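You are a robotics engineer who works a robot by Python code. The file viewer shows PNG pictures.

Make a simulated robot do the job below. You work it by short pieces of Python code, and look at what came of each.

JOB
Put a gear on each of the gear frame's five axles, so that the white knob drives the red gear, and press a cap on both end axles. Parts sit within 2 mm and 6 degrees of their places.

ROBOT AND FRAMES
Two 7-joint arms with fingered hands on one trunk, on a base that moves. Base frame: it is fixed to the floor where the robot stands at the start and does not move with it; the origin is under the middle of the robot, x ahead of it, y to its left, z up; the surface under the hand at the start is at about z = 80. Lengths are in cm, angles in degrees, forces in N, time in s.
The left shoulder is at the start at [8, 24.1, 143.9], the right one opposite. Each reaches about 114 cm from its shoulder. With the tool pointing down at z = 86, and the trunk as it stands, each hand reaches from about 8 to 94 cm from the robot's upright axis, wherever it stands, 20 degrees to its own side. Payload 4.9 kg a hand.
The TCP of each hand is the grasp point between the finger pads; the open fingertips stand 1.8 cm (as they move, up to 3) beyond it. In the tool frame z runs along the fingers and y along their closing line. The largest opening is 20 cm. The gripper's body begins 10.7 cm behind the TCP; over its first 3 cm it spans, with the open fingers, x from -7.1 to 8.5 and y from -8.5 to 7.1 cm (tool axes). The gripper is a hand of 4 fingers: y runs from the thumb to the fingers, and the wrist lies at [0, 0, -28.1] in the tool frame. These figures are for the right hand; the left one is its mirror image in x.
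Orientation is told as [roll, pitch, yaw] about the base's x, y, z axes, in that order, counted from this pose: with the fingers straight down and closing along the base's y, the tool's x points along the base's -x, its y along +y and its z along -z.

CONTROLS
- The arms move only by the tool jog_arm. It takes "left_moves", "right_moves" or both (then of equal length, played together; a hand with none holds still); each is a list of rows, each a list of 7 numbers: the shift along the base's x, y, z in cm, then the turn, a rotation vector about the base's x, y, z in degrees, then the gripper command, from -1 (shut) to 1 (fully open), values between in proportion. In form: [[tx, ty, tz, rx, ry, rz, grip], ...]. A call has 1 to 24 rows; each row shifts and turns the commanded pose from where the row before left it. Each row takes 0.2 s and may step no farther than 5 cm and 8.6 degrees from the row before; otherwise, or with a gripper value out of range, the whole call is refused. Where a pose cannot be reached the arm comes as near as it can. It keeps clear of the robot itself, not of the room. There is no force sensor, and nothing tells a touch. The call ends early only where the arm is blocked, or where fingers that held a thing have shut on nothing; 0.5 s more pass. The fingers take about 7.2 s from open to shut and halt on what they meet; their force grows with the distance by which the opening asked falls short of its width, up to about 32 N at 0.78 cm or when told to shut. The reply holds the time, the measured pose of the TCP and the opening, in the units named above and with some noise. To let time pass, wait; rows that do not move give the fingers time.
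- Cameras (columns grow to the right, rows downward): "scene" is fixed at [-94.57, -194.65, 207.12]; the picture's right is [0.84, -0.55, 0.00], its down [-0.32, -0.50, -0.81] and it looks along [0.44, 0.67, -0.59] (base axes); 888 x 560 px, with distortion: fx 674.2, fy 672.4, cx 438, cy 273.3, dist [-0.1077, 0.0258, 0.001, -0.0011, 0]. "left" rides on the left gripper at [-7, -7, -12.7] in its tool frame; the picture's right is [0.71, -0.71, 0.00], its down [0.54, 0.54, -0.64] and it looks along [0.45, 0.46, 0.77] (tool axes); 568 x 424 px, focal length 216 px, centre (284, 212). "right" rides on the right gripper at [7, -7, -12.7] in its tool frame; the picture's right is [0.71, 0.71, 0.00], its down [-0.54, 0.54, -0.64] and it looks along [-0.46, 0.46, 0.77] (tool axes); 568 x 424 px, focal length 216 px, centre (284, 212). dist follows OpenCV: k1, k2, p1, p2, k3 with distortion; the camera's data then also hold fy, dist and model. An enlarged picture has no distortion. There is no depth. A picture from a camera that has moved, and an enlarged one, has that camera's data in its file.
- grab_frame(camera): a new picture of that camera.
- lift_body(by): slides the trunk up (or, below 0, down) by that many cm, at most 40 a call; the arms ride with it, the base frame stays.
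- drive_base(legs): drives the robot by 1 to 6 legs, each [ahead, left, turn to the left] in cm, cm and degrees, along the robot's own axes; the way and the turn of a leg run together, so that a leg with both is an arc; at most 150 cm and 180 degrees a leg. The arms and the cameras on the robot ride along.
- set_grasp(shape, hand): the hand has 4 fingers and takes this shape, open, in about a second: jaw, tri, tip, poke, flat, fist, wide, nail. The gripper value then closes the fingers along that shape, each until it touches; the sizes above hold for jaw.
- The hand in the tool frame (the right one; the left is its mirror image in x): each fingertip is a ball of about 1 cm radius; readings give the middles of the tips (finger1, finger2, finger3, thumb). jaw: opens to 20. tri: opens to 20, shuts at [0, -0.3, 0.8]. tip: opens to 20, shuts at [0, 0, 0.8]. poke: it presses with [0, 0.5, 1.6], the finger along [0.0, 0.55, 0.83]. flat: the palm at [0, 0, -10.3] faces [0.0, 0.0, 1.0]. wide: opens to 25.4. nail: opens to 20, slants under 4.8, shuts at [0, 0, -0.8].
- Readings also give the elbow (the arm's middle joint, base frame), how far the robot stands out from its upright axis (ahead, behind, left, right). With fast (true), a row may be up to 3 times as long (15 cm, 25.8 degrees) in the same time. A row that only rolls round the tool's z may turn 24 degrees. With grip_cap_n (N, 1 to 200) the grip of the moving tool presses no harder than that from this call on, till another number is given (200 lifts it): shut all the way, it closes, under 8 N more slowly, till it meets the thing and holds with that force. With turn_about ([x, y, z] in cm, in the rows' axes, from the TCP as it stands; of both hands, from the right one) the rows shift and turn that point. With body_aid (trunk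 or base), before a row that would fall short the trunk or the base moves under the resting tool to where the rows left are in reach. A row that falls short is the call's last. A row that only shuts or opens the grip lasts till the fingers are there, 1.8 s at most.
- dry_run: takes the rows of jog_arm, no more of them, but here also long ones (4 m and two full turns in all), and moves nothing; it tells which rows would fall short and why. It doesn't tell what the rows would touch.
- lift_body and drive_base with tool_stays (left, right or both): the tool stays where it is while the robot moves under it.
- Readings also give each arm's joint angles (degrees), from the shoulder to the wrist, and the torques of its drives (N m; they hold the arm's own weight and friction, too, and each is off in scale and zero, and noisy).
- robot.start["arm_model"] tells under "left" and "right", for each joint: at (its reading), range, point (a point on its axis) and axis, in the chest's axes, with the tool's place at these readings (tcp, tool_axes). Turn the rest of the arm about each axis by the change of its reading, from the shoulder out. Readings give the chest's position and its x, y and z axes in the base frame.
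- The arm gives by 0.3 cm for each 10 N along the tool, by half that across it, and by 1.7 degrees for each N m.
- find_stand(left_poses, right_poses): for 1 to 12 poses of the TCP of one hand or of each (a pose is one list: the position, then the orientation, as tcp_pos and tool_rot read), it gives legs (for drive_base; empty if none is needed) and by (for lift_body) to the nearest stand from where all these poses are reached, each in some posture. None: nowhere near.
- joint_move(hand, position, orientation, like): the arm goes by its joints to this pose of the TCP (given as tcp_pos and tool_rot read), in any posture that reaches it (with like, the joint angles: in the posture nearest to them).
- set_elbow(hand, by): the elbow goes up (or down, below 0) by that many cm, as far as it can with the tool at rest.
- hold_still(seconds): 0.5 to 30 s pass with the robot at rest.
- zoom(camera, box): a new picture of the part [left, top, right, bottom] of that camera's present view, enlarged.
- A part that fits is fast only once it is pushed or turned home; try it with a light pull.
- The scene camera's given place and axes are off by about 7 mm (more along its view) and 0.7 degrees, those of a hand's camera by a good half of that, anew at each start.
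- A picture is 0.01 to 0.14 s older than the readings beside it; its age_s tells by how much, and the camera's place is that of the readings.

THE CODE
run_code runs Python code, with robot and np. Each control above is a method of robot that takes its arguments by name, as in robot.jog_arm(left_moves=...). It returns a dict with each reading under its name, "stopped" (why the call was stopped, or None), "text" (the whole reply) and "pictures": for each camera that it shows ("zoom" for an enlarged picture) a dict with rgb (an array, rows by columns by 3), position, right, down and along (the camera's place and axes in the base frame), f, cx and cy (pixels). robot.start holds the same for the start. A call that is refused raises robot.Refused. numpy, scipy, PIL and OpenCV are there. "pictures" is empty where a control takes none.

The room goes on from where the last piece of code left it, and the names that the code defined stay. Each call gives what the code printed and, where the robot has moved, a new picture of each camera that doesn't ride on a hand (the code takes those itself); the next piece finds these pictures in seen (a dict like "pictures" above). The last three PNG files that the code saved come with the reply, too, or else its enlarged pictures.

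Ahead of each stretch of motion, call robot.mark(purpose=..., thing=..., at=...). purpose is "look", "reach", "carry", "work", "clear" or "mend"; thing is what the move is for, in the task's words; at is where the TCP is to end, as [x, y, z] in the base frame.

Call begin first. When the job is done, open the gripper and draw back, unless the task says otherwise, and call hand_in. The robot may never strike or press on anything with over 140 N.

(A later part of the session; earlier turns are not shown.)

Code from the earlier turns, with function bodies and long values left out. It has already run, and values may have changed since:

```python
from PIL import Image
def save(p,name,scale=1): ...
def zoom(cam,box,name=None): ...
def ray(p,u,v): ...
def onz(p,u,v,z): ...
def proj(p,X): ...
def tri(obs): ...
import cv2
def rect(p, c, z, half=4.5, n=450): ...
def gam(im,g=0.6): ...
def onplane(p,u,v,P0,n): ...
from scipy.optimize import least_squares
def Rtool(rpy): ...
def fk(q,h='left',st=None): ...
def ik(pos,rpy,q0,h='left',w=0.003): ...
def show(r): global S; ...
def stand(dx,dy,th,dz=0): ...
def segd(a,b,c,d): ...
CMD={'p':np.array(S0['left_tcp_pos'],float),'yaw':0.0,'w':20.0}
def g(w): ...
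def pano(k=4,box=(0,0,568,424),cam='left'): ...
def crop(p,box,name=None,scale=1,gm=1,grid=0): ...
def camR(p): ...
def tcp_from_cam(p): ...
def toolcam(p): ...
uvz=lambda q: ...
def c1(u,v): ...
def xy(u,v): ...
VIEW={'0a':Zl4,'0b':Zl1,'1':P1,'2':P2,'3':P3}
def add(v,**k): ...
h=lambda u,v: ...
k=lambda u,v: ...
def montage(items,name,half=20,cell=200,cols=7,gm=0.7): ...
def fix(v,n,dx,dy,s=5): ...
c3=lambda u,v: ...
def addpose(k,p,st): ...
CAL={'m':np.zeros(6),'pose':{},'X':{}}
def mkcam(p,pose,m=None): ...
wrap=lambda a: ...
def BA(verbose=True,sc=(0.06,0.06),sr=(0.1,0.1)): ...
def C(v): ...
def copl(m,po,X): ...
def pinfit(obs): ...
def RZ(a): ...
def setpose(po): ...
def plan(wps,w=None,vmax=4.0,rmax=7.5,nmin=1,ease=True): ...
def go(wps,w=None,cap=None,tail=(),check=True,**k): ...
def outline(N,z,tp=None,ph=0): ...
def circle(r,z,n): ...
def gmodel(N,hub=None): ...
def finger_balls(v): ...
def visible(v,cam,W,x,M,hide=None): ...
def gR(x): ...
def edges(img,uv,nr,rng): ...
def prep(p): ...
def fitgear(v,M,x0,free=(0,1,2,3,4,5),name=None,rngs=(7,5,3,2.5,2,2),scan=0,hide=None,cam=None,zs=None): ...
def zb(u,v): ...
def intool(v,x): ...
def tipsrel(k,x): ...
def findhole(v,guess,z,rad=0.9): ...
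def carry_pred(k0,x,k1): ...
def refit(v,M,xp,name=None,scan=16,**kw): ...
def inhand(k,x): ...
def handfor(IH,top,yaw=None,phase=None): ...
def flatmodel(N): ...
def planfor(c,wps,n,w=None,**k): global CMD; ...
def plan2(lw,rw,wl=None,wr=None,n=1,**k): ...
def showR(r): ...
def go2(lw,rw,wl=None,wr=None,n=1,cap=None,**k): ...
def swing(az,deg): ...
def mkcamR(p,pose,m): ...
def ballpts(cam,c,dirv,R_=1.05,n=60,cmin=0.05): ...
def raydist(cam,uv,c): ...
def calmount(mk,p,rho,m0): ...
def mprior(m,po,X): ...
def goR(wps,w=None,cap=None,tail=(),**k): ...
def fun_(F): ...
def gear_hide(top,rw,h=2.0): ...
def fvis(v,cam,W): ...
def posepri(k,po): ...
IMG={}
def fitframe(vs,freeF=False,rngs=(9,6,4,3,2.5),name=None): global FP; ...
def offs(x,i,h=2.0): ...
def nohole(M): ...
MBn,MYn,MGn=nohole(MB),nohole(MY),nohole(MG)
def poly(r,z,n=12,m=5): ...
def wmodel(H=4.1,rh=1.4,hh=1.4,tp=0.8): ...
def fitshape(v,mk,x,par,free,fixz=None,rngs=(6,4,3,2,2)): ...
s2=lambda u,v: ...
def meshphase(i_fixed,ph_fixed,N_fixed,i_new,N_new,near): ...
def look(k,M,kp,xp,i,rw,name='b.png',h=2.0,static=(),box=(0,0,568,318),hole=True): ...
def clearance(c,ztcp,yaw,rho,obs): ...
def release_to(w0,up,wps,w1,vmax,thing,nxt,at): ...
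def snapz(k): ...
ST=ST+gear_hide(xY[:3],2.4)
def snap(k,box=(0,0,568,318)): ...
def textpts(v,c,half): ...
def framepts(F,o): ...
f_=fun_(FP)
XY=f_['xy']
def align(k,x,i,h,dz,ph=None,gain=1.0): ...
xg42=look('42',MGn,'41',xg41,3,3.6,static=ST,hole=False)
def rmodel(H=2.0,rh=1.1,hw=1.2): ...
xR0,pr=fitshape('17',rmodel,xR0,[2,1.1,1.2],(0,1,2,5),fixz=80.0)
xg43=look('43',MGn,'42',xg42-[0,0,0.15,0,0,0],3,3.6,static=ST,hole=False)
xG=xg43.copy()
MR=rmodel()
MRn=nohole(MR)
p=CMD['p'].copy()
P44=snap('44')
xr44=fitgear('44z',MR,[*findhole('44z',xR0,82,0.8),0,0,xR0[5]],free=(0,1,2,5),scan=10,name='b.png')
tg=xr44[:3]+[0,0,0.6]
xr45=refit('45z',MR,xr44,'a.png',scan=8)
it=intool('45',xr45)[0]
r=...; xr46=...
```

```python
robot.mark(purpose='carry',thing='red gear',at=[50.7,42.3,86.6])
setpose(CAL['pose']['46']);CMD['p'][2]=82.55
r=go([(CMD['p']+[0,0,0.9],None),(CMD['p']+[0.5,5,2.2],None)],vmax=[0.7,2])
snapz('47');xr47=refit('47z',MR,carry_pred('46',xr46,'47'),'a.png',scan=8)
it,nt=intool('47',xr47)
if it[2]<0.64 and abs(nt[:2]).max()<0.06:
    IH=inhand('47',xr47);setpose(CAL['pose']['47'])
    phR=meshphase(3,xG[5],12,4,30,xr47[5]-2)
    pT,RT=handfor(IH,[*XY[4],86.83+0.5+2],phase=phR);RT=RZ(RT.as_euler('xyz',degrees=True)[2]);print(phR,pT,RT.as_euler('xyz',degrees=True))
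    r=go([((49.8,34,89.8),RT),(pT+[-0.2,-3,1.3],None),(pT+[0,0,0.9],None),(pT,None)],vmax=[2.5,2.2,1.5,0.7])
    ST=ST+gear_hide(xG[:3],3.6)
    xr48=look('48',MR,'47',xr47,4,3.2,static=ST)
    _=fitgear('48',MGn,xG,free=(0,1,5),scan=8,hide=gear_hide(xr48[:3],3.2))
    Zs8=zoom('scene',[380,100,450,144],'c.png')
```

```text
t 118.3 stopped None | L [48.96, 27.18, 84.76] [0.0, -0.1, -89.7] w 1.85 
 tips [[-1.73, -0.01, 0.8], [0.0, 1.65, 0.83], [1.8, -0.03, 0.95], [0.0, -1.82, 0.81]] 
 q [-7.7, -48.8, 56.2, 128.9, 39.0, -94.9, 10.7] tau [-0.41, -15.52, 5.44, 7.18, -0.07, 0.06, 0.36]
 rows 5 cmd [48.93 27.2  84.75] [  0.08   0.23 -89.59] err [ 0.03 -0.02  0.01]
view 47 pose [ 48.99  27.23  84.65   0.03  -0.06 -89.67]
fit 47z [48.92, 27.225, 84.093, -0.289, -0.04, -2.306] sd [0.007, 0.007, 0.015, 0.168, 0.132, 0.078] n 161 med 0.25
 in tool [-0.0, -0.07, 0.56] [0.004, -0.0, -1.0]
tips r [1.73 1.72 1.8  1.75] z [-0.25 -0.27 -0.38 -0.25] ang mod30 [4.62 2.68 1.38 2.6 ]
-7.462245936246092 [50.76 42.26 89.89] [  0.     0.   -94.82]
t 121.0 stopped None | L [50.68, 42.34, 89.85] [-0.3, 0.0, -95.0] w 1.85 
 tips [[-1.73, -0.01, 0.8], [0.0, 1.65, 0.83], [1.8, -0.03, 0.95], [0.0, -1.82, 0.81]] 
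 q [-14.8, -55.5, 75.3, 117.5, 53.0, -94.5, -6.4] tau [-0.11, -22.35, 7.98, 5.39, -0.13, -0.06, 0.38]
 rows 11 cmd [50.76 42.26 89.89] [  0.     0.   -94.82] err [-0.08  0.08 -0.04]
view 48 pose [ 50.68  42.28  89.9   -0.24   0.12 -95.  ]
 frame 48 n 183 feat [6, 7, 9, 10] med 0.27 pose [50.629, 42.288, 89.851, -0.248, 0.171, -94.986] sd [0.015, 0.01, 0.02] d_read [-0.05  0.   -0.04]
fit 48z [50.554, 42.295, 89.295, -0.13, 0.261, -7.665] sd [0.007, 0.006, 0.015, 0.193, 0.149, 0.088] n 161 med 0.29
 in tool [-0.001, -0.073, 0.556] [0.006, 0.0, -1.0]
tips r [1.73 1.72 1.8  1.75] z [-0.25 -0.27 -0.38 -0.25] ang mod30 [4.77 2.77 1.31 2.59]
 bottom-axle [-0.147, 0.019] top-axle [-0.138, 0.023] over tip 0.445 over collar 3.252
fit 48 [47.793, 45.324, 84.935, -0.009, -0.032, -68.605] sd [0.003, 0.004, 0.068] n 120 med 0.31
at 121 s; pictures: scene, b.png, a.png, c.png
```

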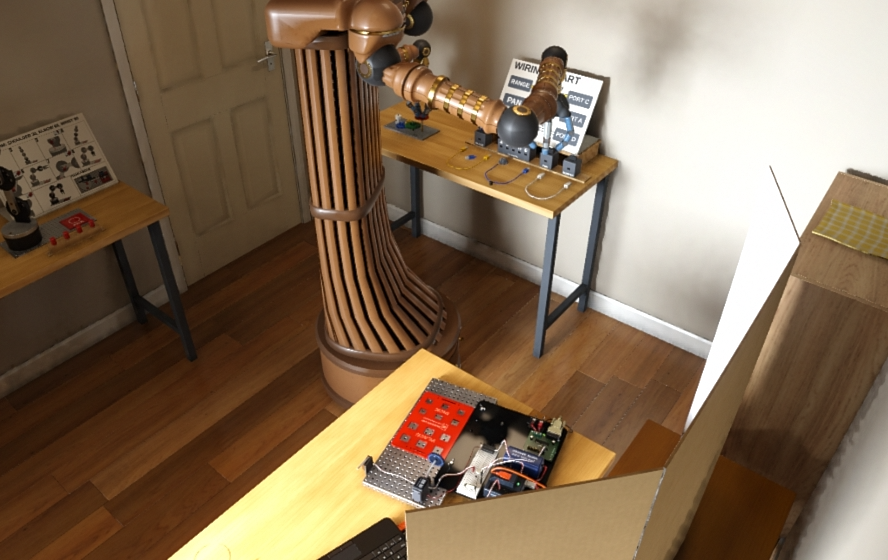

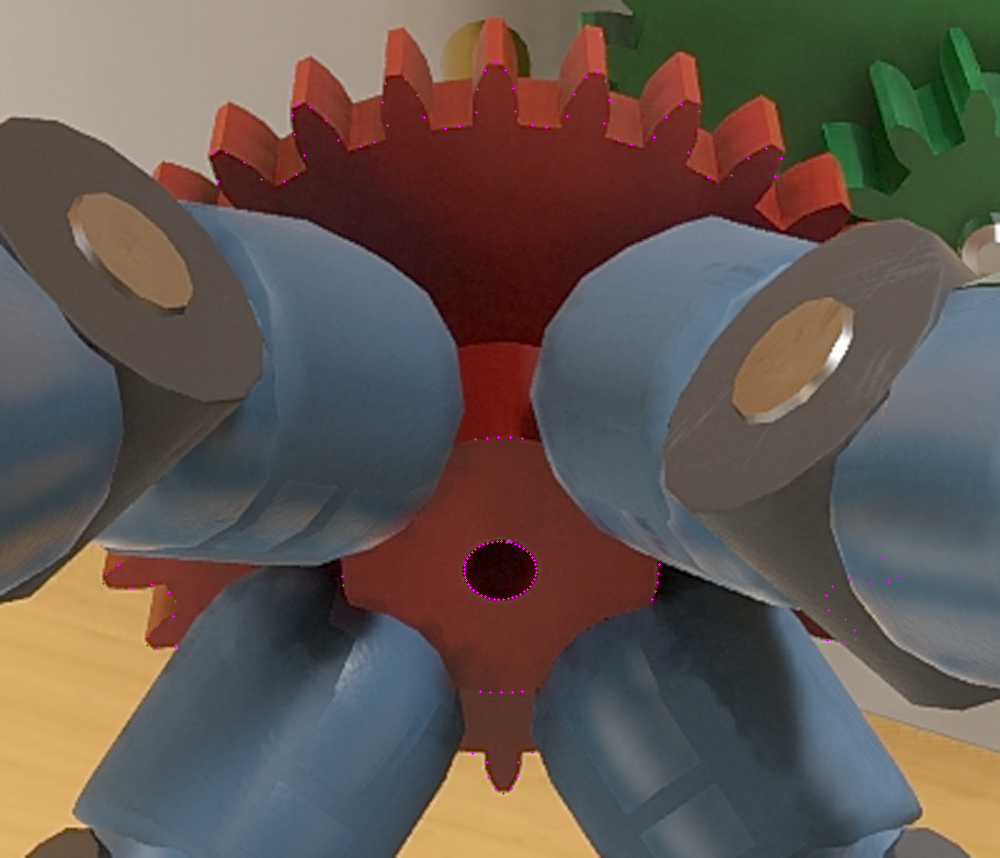

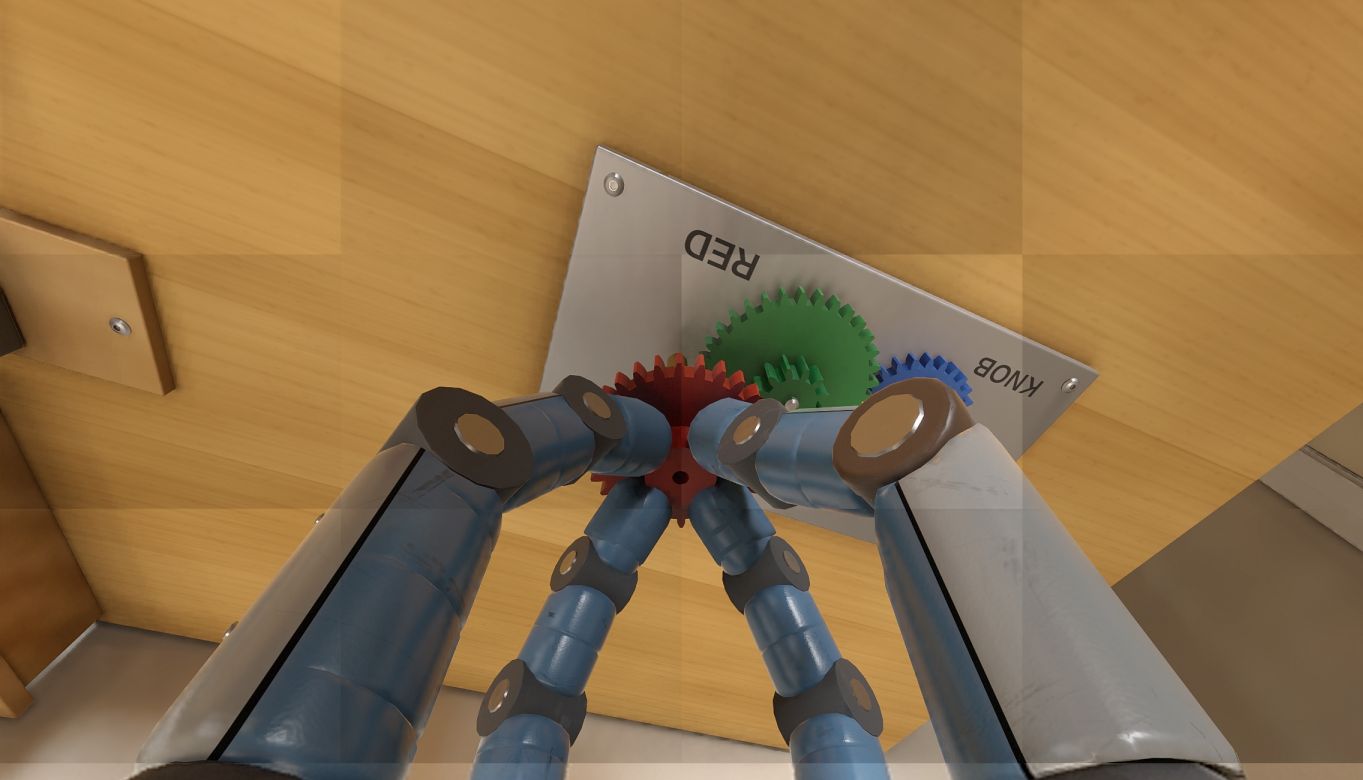

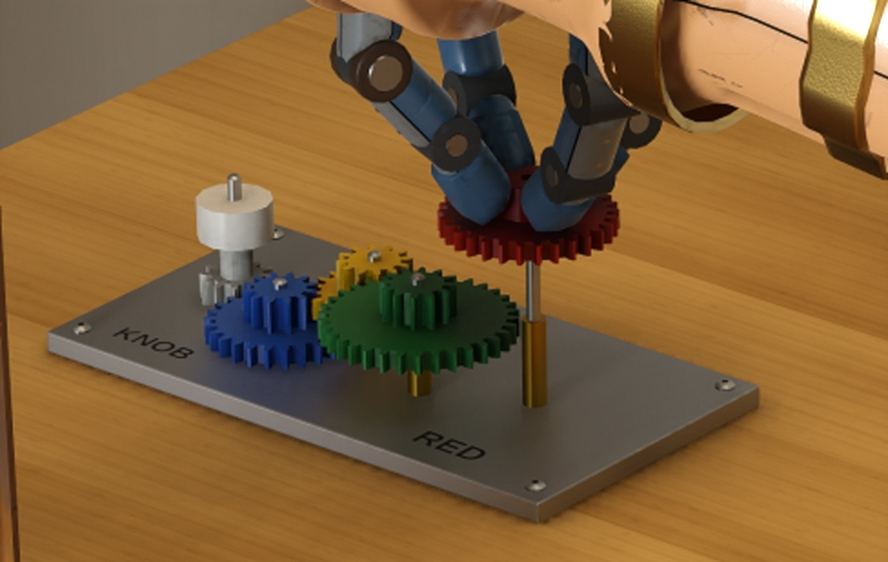

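```python
p,R_=align('48',xr48,4,2,-0.22,phR,0.0)
r=go([(p,R_)],nmin=2,ease=False)
xr49=look('49',MR,'48',xr48,4,3.2,static=ST);bt=offs(xr49,4)
assert np.linalg.norm(bt[:2]-XY[4])<0.08
p,R_=align('49',xr49,4,2,-0.1,phR,0.0)
r=go([(p,R_),(p+[0,0,-0.55],None)],vmax=[0.15,0.25],ease=False)
xr50=look('50',MR,'49',xr49,4,3.2,static=ST);bt=offs(xr50,4)
assert bt[2]-f_['tz'][4]<-0.28 and abs(xr50[3:5]).max()<2.5
p,R_=align('50',xr50,4,2,-1.2,phR,0.5)
r=go([(p,R_),(p+[0,0,-(bt[2]-1.2-84.03)],None)],vmax=[0.55,0.35])
xr51=look('51',MRn,'50',xr50,4,3.2,static=ST,hole=False)
Zs8=zoom('scene',[380,100,450,144],'c.png')
```

```text
t 121.6 stopped None | L [50.77, 42.31, 89.75] [-0.3, 0.0, -95.0] w 1.85 
 tips [[-1.73, -0.01, 0.8], [0.0, 1.65, 0.83], [1.8, -0.03, 0.95], [0.0, -1.82, 0.81]] 
 q [-14.9, -55.4, 75.2, 117.2, 52.8, -94.3, -6.4] tau [-1.08, -22.19, 8.26, 5.32, 0.01, -0.17, 0.37]
 rows 2 cmd [50.78 42.27 89.63] [ -0.25   0.17 -94.78] err [-0.01  0.04  0.12]
view 49 pose [ 50.8   42.3   89.67  -0.27   0.06 -95.  ]
 frame 49 n 184 feat [6, 7, 9, 10] med 0.3 pose [50.717, 42.288, 89.624, -0.284, 0.093, -95.016] sd [0.01, 0.008, 0.016] d_read [-0.08 -0.02 -0.06]
fit 49z [50.641, 42.301, 89.071, -0.369, 0.246, -7.511] sd [0.007, 0.006, 0.014, 0.189, 0.147, 0.087] n 160 med 0.27
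 in tool [0.006, -0.073, 0.554] [0.008, -0.001, -1.0]
tips r [1.73 1.72 1.8  1.75] z [-0.26 -0.28 -0.38 -0.25] ang mod30 [4.58 2.39 1.13 2.61]
 bottom-axle [-0.059, 0.016] top-axle [-0.051, 0.029] over tip 0.22 over collar 3.027
 bottom-axle [-0.059, 0.016] top-axle [-0.051, 0.029] over tip 0.22 over collar 3.027
t 122.5 stopped None | L [50.82, 42.27, 89.03] [-0.3, 0.0, -95.0] w 1.85 
 tips [[-1.73, -0.01, 0.8], [0.0, 1.65, 0.83], [1.8, -0.03, 0.95], [0.0, -1.82, 0.81]] 
 q [-14.9, -55.1, 74.7, 116.6, 52.3, -93.7, -6.7] tau [-0.27, -21.73, 8.65, 5.35, -0.11, 0.02, 0.33]
 rows 3 cmd [50.78 42.27 88.97] [ -0.28   0.09 -94.97] err [ 0.04 -0.    0.06]
view 50 pose [ 50.81  42.22  88.91  -0.3    0.05 -94.96]
 frame 50 n 183 feat [6, 7, 9, 10] med 0.29 pose [50.773, 42.288, 88.976, -0.318, 0.1, -95.019] sd [0.008, 0.008, 0.016] d_read [-0.04  0.06  0.04]
fit 50z [50.697, 42.301, 88.424, -0.435, 0.236, -7.508] sd [0.007, 0.006, 0.014, 0.203, 0.153, 0.096] n 160 med 0.27
 in tool [0.005, -0.074, 0.552] [0.01, -0.002, -1.0]
tips r [1.73 1.72 1.8  1.75] z [-0.26 -0.28 -0.38 -0.25] ang mod30 [4.59 2.41 1.12 2.58]
 bottom-axle [-0.003, 0.014] top-axle [0.005, 0.029] over tip -0.426 over collar 2.381
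 bottom-axle [-0.003, 0.014] top-axle [0.005, 0.029] over tip -0.426 over collar 2.381
t 124.1 stopped None | L [50.82, 42.28, 86.79] [-0.4, 0.2, -95.0] w 1.85 
 tips [[-1.73, -0.01, 0.69], [-0.05, 1.66, 0.74], [1.8, -0.03, 0.95], [0.0, -1.82, 0.81]] 
 q [-14.7, -54.1, 72.8, 114.7, 50.5, -91.8, -7.4] tau [-2.36, -20.08, 7.01, 6.34, 0.51, 0.43, 0.32]
 rows 7 cmd [50.77 42.26 86.58] [ -0.22   0.33 -94.97] err [0.05 0.02 0.21]
view 51 pose [ 50.86  42.22  86.71  -0.37   0.25 -95.03]
 frame 51 n 204 feat [4, 6, 7, 9, 10] med 0.28 pose [50.795, 42.237, 86.681, -0.353, 0.228, -95.008] sd [0.006, 0.005, 0.012] d_read [-0.06  0.01 -0.04]
fit 51z [50.716, 42.265, 86.117, -0.131, 0.269, -7.179] sd [0.009, 0.009, 0.022, 0.287, 0.192, 0.108] n 111 med 0.31
 in tool [0.019, -0.078, 0.564] [0.007, -0.002, -1.0]
 bottom-axle [0.015, -0.012] top-axle [0.024, -0.007] over tip -2.733 over collar 0.074
at 124 s; pictures: scene, b.png, a.png, c.png
```

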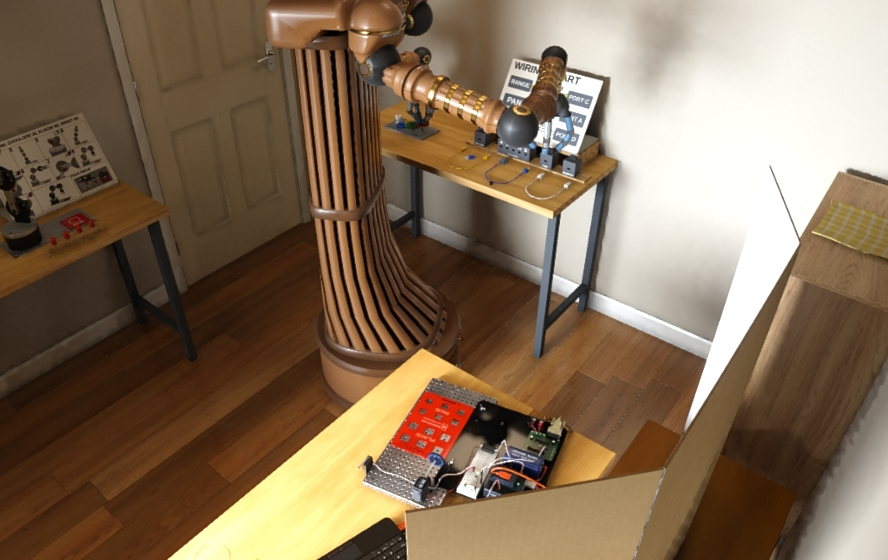

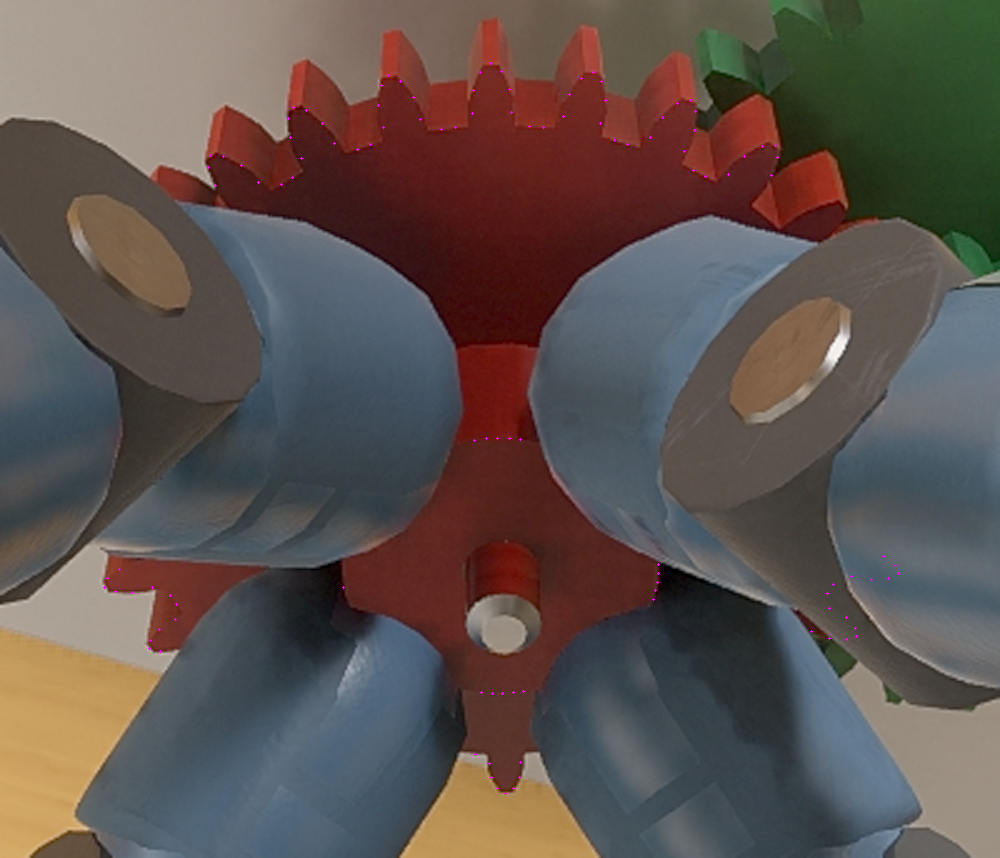

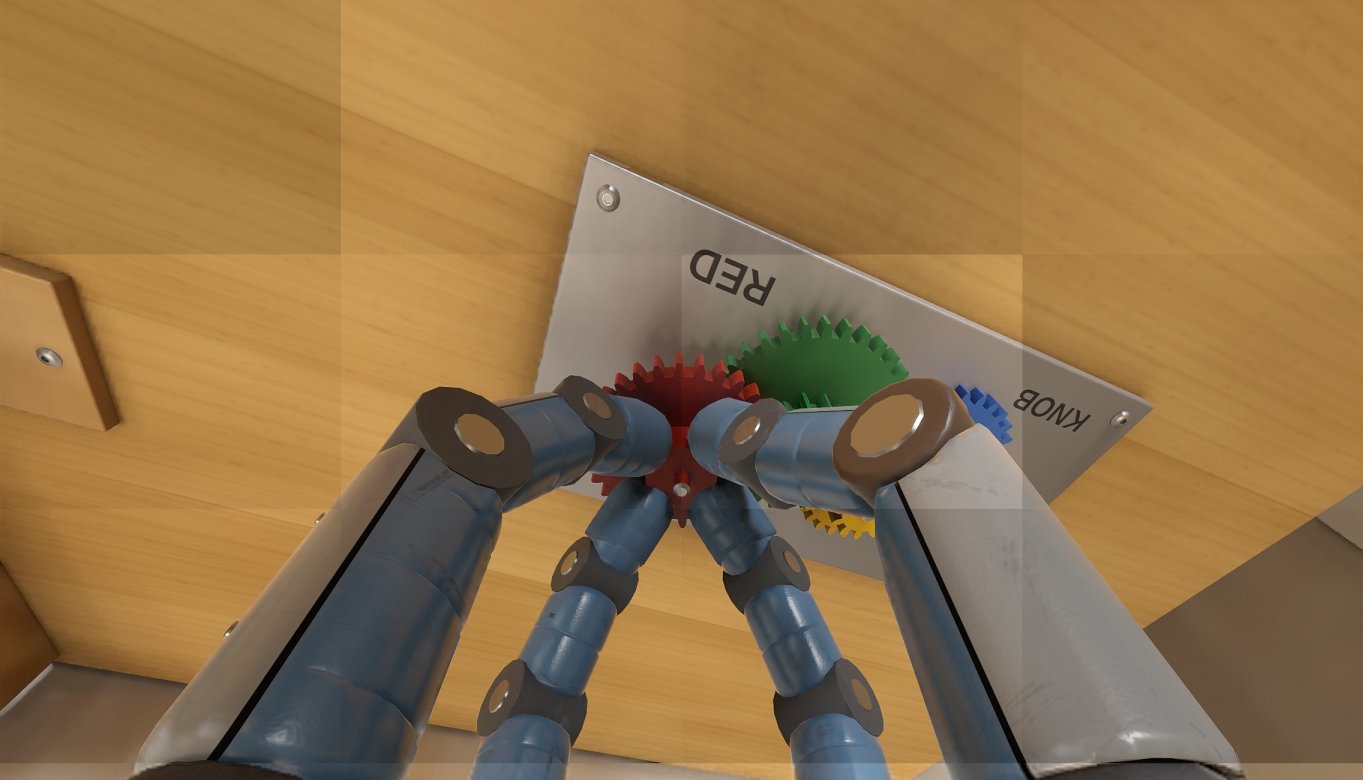

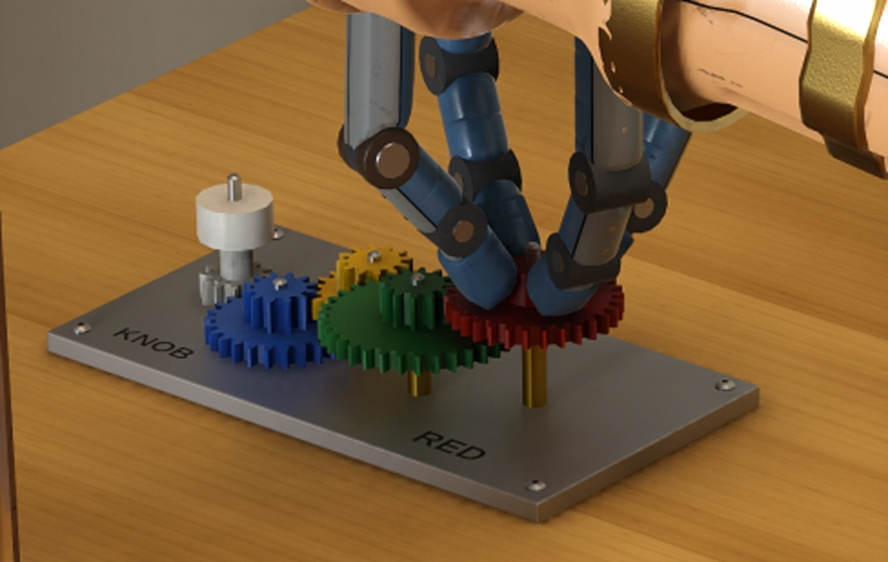

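```python
import inspect
sc=robot.grab_frame(camera='scene')['pictures']['scene'];save(sc,'a.png')
for nm,P in (('c1',[79.2,40.1,80.6]),('c2',[47.9,-12.6,80.6])):
    print(nm,proj(sc,np.array([P])))
```

```text
c1 [[476.12 118.69]]
c2 [[489.88 183.43]]
at 124 s; pictures: a.png
```

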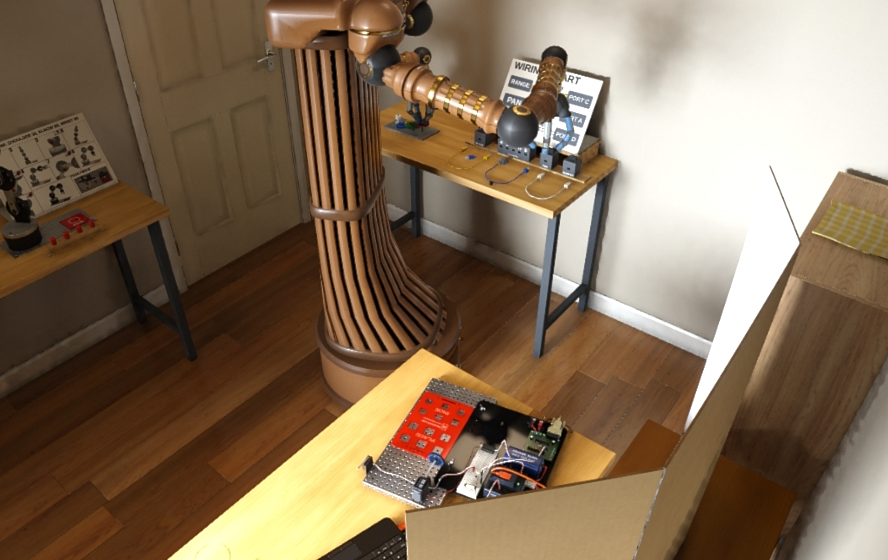

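```python
caps={'c1':np.array([79.2,40.1,80.6]),'c2':np.array([47.9,-12.6,80.6])}
for nm,P in caps.items():
    L=[]
    for v in VIEW:
        try:
            cam=C(v)
        except Exception as e: continue
        d=P-cam['position']
        if d@cam['along']<1: continue
        uv=proj(cam,P[None])[0];H,W_=cam['rgb'].shape[:2]
        if 20<uv[0]<W_-20 and 20<uv[1]<H-20: L.append((np.linalg.norm(d),v,uv,cam['f']/(d@cam['along'])))
    L.sort(key=lambda a:a[0])
    print(nm,[(round(a[0],1),a[1],round(a[3],1)) for a in L[:30]])
    tiles=[]
    for a in L[:12]:
        cam=C(a[1]);h=a[3]*4
        im=crop(cam,(a[2][0]-h,a[2][1]-h,a[2][0]+h,a[2][1]+h),None,1,0.6);im=cv2.resize(im,(330,330),interpolation=cv2.INTER_CUBIC);cv2.putText(im,a[1],(5,20),0,0.7,(255,0,255),2);tiles.append(im)
    while len(tiles)<12: tiles.append(np.zeros((330,330,3),np.uint8))
    Image.fromarray(np.vstack([np.hstack(tiles[i*4:i*4+4]) for i in range(3)])).save('a.png' if nm=='c1' else 'b.png')
```

```text
c1 [(np.float64(21.8), '27', np.float64(46.0)), (np.float64(23.2), '5', np.float64(43.0)), (np.float64(23.2), '6', np.float64(43.3)), (np.float64(23.3), '7', np.float64(40.3)), (np.float64(24.2), '4', np.float64(40.3)), (np.float64(28.8), '3', np.float64(31.2)), (np.float64(35.8), '9', np.float64(31.1)), (np.float64(40.3), '51', np.float64(26.1)), (np.float64(41.4), '42', np.float64(29.5)), (np.float64(41.4), '43', np.float64(29.5)), (np.float64(41.4), '50', np.float64(24.8)), (np.float64(41.8), '49', np.float64(24.4)), (np.float64(42.0), '41', np.float64(28.4)), (np.float64(42.0), '48', np.float64(24.3)), (np.float64(42.1), '40', np.float64(28.3)), (np.float64(42.1), '8', np.float64(25.0)), (np.float64(42.6), '39', np.float64(27.5)), (np.float64(43.6), '2', np.float64(21.5)), (np.float64(43.9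), '1', np.float64(21.8)), (np.float64(46.1), '17', np.float64(23.2)), (np.float64(47.8), '44', np.float64(21.2)), (np.float64(55.1), '13', np.float64(19.7)), (np.float64(59.9), '22', np.float64(17.2)), (np.float64(69.1), '38', np.float64(15.4)), (np.float64(69.7), '35', np.float64(15.4))]
c2 [(np.float64(19.9), '35', np.float64(50.7)), (np.float64(20.1), '38', np.float64(50.5))]
at 124 s; pictures: a.png, b.png
```

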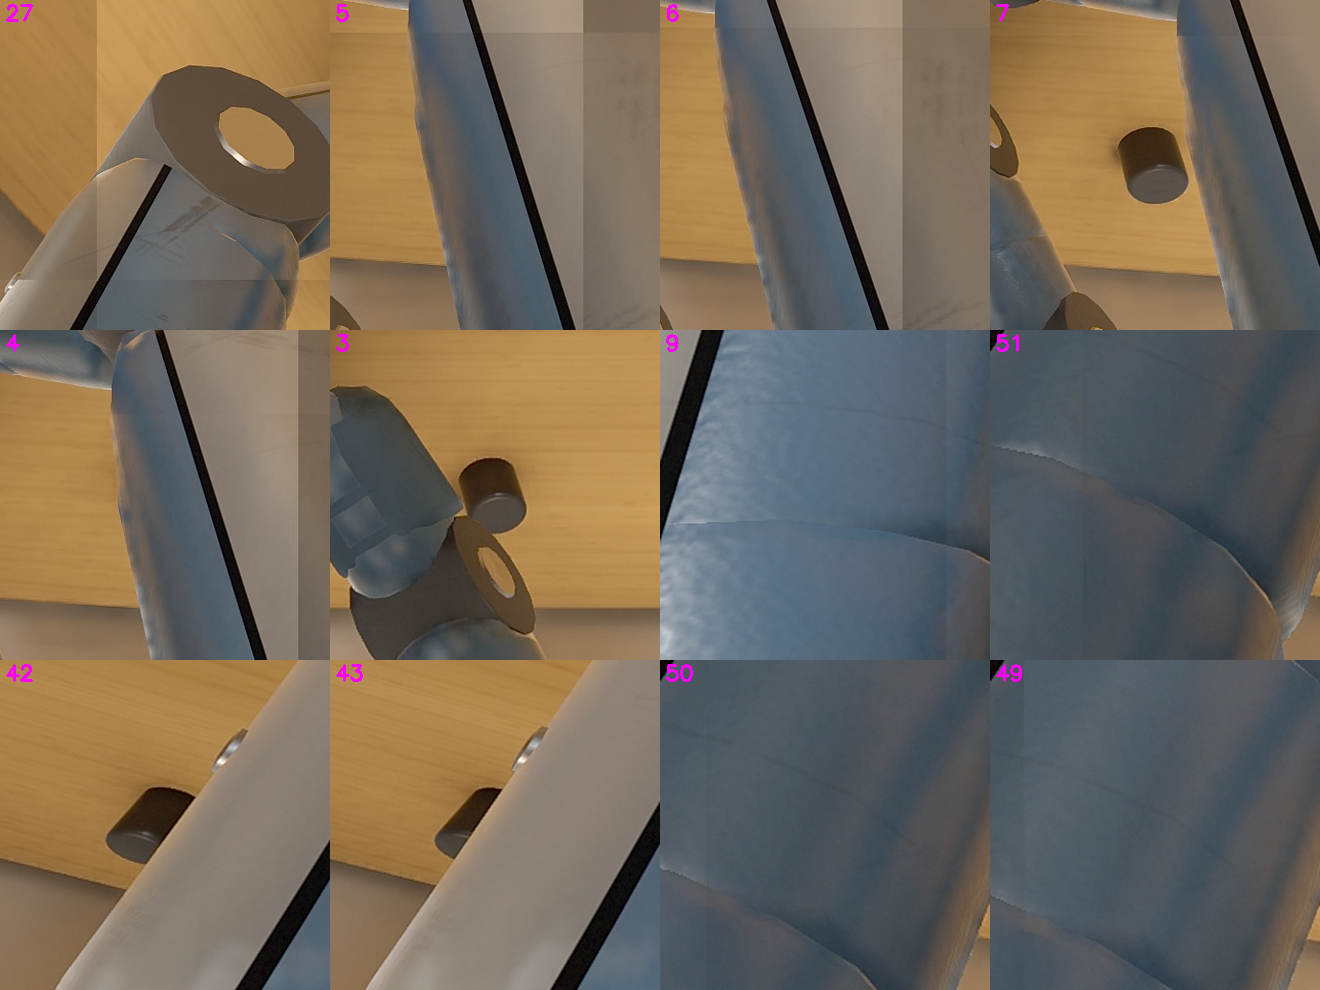

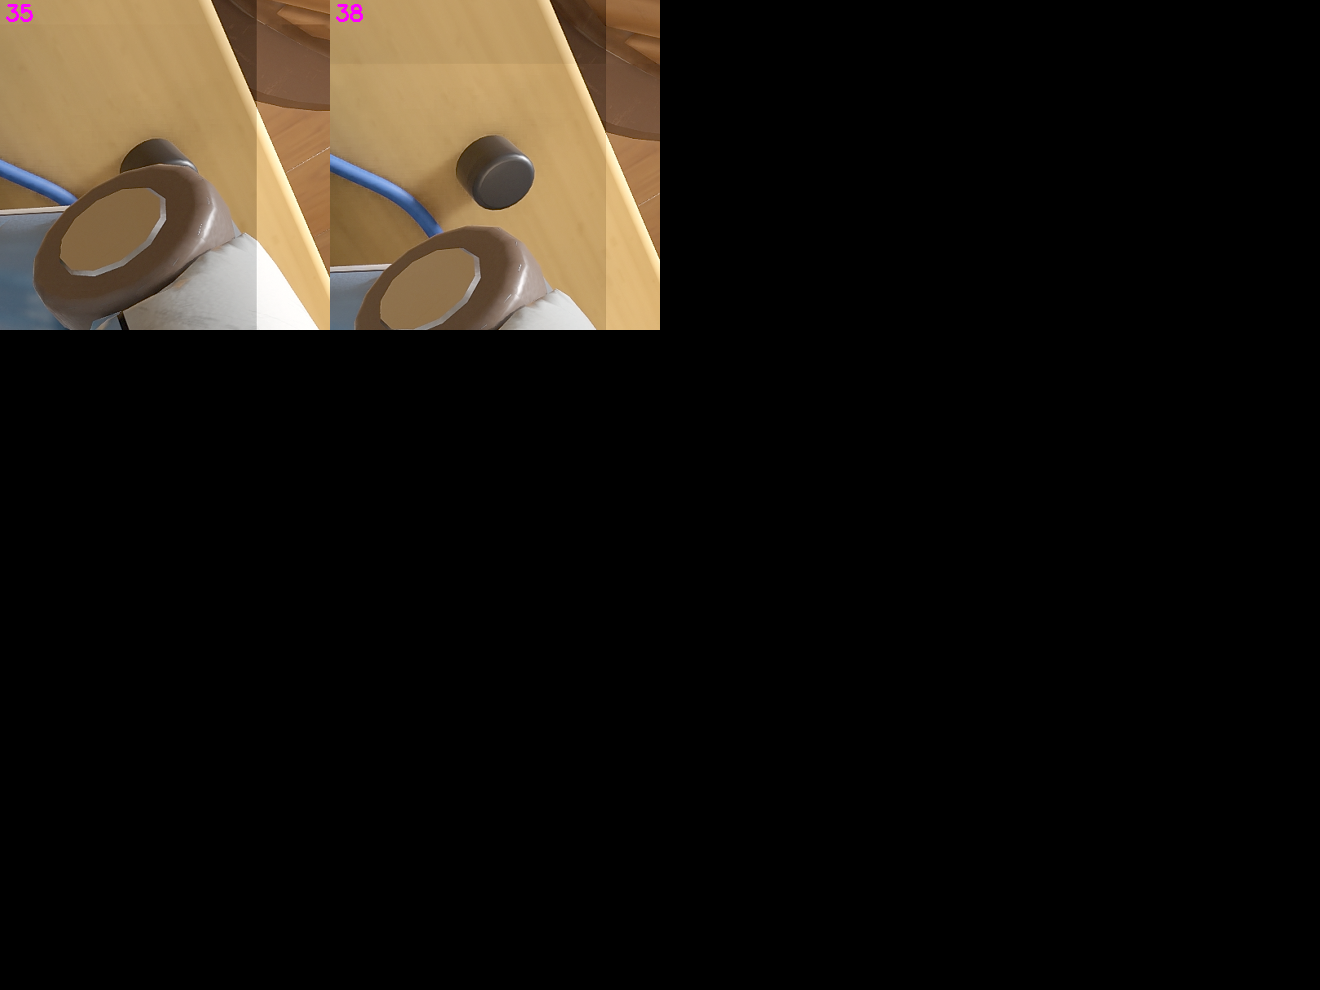

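```python
from scipy.spatial import ConvexHull
def cappts(r,h,e=0.15,eb=0.05):
    P=[]
    for a in np.linspace(0,np.pi/2,5):
        P.append(circle(r-e+e*np.cos(a),-e+e*np.sin(a),96)[0]);P.append(circle(r-eb+eb*np.cos(a),-h+eb-eb*np.sin(a),96)[0])
    return np.vstack(P)
def sil(cam,x,par,n=90):
    P=cappts(*par);W=gR(x).apply(P)+x[:3];uv=proj(cam,W);hv=ConvexHull(uv).vertices;hv=np.r_[hv,hv[0]]
    s=np.r_[0,np.cumsum(np.linalg.norm(np.diff(uv[hv],axis=0),axis=1))];t=(np.arange(n)+.5)/n*s[-1];j=np.searchsorted(s,t)-1;fr=((t-s[j])/(s[j+1]-s[j]))[:,None]
    tg=uv[hv[j+1]]-uv[hv[j]];tg/=np.linalg.norm(tg,axis=1)[:,None]
    return hv[j],hv[j+1],fr,np.c_[tg[:,1],-tg[:,0]]
def silW(x,par,a,b,fr):
    P=cappts(*par);return gR(x).apply(P[a]*(1-fr)+P[b]*fr)+x[:3]
def fitcap(vs,x,par,free=(0,1),pfree=(),ontable=True,rngs=(9,6,4,3,2,2),name=None,mask=None,usef=True,pri=None):
    x=np.array(x,float);par=np.array(par,float);free=list(free);pfree=list(pfree);x00=x.copy()
    cams={v:C(v) for v in vs}
    for v in vs:
        if v not in IMG: IMG[v]=prep(VIEW[v])
    def un(y):
        xx=x.copy();pp=par.copy();xx[free]=y[:len(free)];pp[pfree]=y[len(free):]
        if ontable: xx[2]=80+pp[1]
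        return xx,pp
    x,par=un(np.r_[x[free],par[pfree]])
    for rng in rngs:
        D={}
        for v in vs:
            cam=cams[v];a,b,fr,nr=sil(cam,x,par);W=silW(x,par,a,b,fr);uv=proj(cam,W)
            ok=visible(v if usef else None,cam,W,x,{'P':W,'occ':[]})
            if mask: ok&=mask(v,uv,nr,W)
            d,G=edges(IMG[v],uv[ok],nr[ok],rng);D[v]=(a[ok],b[ok],fr[ok],nr[ok],uv[ok]+nr[ok]*d[:,None],np.clip((G-2)/10,0,1))
        def f(y):
            xx,pp=un(y)
            return np.concatenate([D[v][5]*((proj(cams[v],silW(xx,pp,*D[v][:3]))-D[v][4])*D[v][3]).sum(1) for v in vs]+([(xx-x00)/np.array(pri)] if pri is not None else []))
        s=least_squares(f,np.r_[x[free],par[pfree]],loss='cauchy',f_scale=max(0.5,rng/4),x_scale='jac');x,par=un(s.x)
    sd=np.sqrt(np.diag(np.linalg.pinv(s.jac.T@s.jac)))*0.6
    print('cap',vs,x.round(3).tolist(),par.round(3).tolist(),'sd',sd.round(3).tolist(),'n',len(s.fun),'med',round(float(np.median(abs(s.fun))),2))
    if name:
        T=[]
        for v in vs:
            cam=cams[v];uv=proj(cam,gR(x).apply(cappts(*par))+x[:3]);c=(uv.min(0)+uv.max(0))/2;hh=np.ceil((uv.max(0)-uv.min(0)).max()*0.9);lo=np.floor(c-hh);sc=(900 if len(vs)==1 else 640)/(2*hh)
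            im=crop(cam,(*lo,*(lo+2*hh)),None,sc,0.6)
            for q in proj(cam,silW(x,par,*D[v][:3])): cv2.circle(im,tuple(np.round((q-lo)*sc-0.5).astype(int).tolist()),1,(255,0,255),-1)
            T.append(im)
        Image.fromarray(np.hstack(T)).save(name)
    return x,par
xc1,pc=fitcap(['7','3'],[79.2,40.1,81.2,0,0,0],[0.72,1.25,0.15,0.05],pfree=(0,1,2),name='a.png',usef=False)
xc1b,pcb=fitcap(['7'],[79.2,40.1,81.2,0,0,0],[0.72,1.25,0.15,0.05],pfree=(0,1,2),usef=False)
xc2,pc2=fitcap(['38'],[47.9,-12.6,81.2,0,0,0],[0.72,1.25,0.15,0.05],pfree=(0,1,2),name='b.png',usef=False)
crop(C('42'),(0,0,2272,1300),'c.png',0.6,0.7)
```

```text
cap ['7', '3'] [79.185, 40.007, 81.342, 0.0, 0.0, 0.0] [0.684, 1.342, 0.141, 0.05] sd [0.005, 0.004, 0.003, 0.027, 0.046] n 180 med 0.18
cap ['7'] [79.183, 40.004, 81.347, 0.0, 0.0, 0.0] [0.687, 1.347, 0.156, 0.05] sd [0.005, 0.005, 0.003, 0.029, 0.051] n 90 med 0.1
cap ['38'] [47.971, -12.444, 81.322, 0.0, 0.0, 0.0] [0.685, 1.322, 0.059, 0.05] sd [0.004, 0.005, 0.003, 0.079, 0.111] n 90 med 0.16
at 124 s; pictures: a.png, b.png, c.png
```

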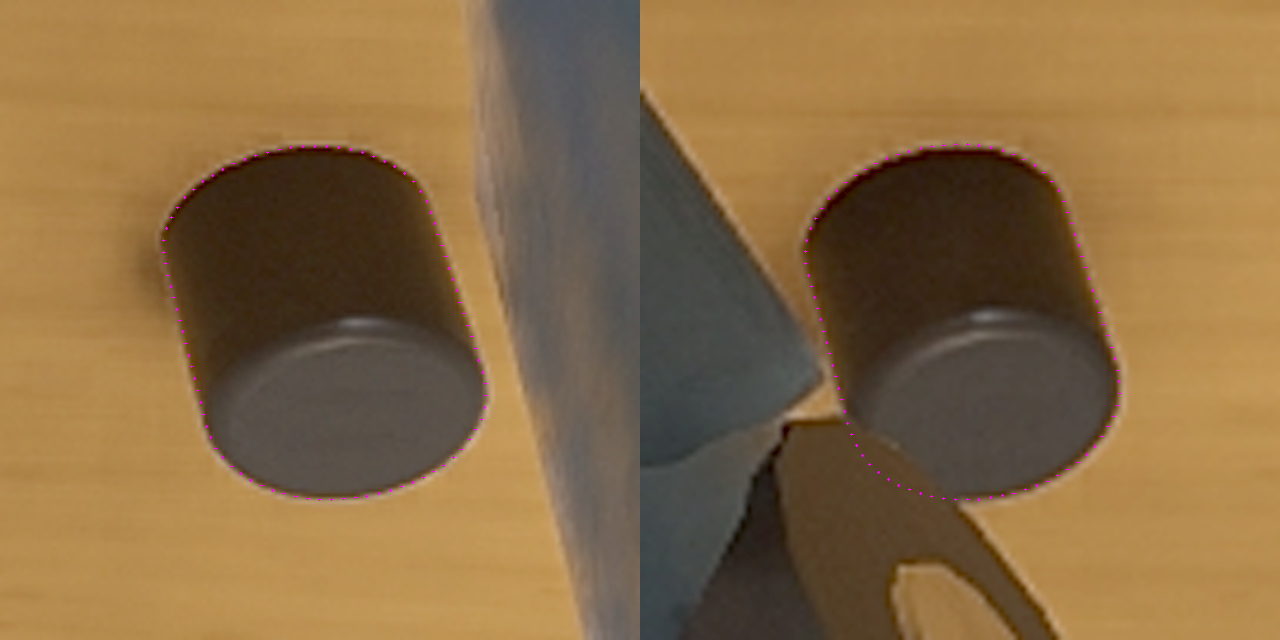

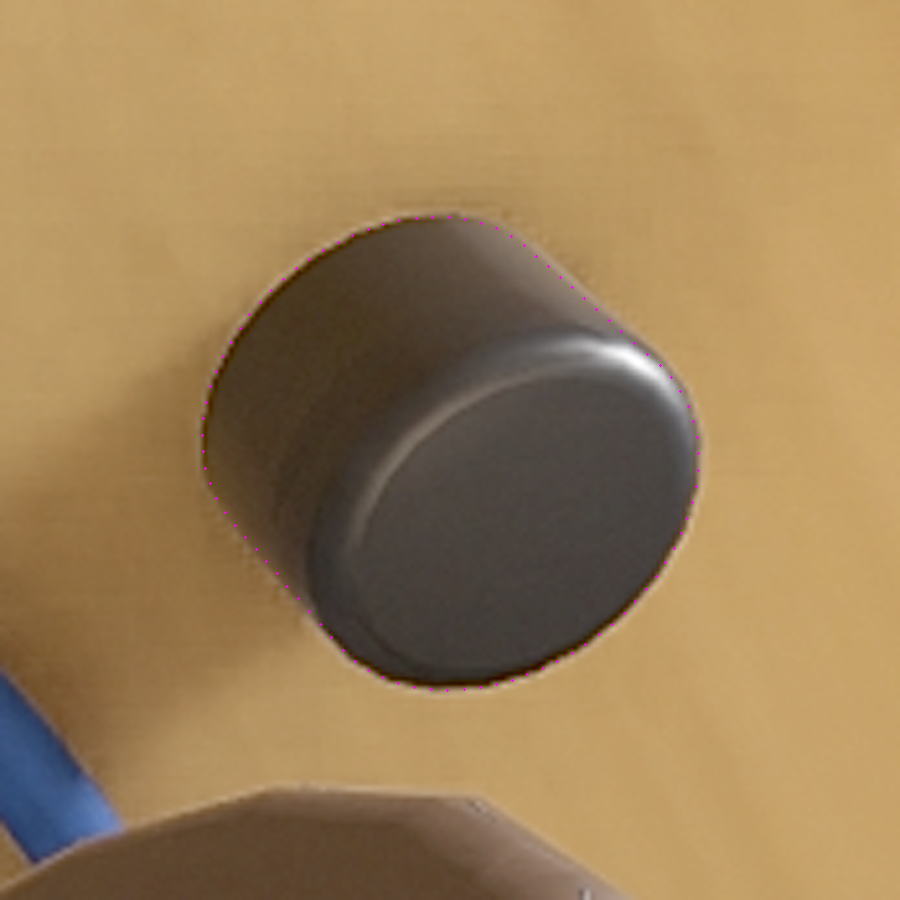

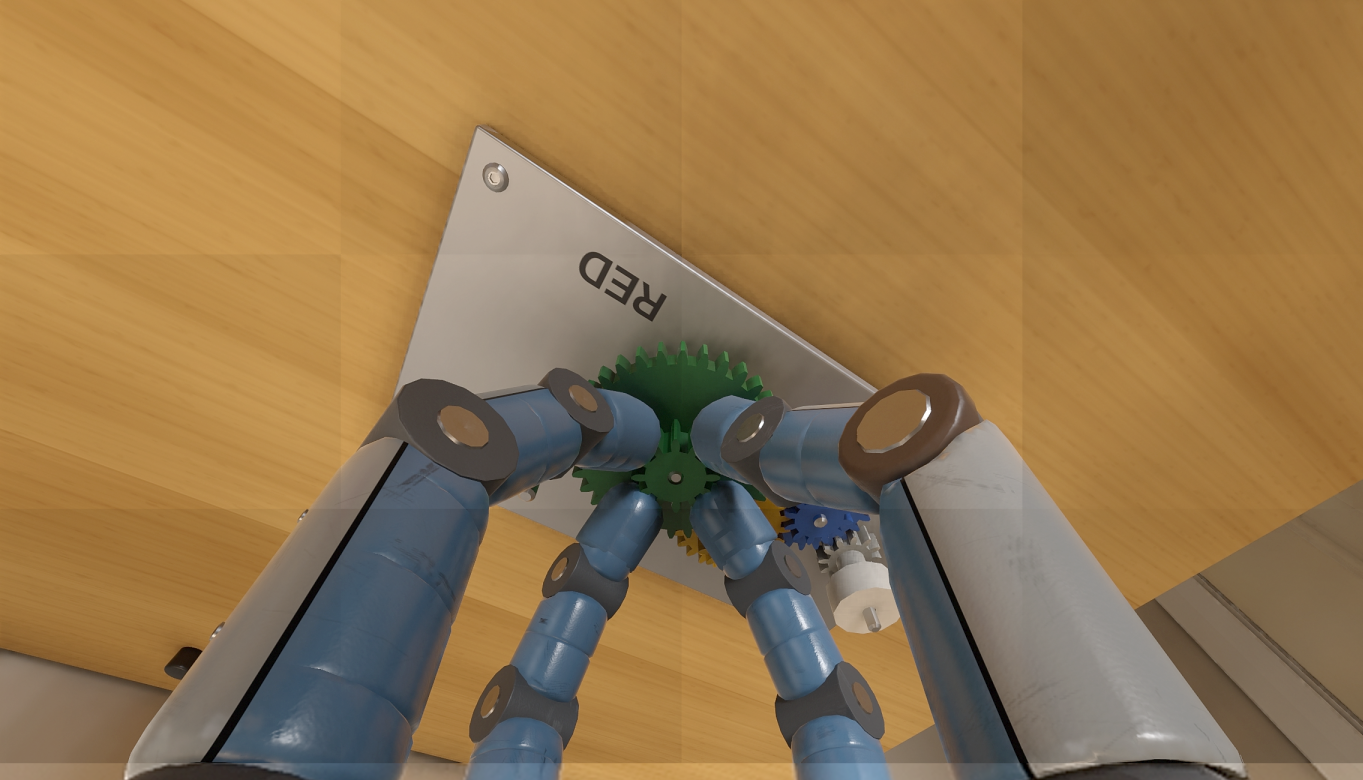

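```python
T=[]
for v in ['1','2','3','7','27','9']:
    im=crop(C(v),(0,0,2272,1696),None,0.33,0.6);cv2.putText(im,v,(5,25),0,0.8,(255,0,255),2);T.append(im)
Image.fromarray(np.vstack([np.hstack(T[:2]),np.hstack(T[2:4]),np.hstack(T[4:])])).save('a.png')
zs=zoom('scene',[480,40,740,380],'b.png')
pr=robot.grab_frame(camera='right')['pictures']['right'];crop(pr,(0,0,568,424),'c.png',2.2,0.7)
```

```text
at 124 s; pictures: a.png, b.png, c.png
```

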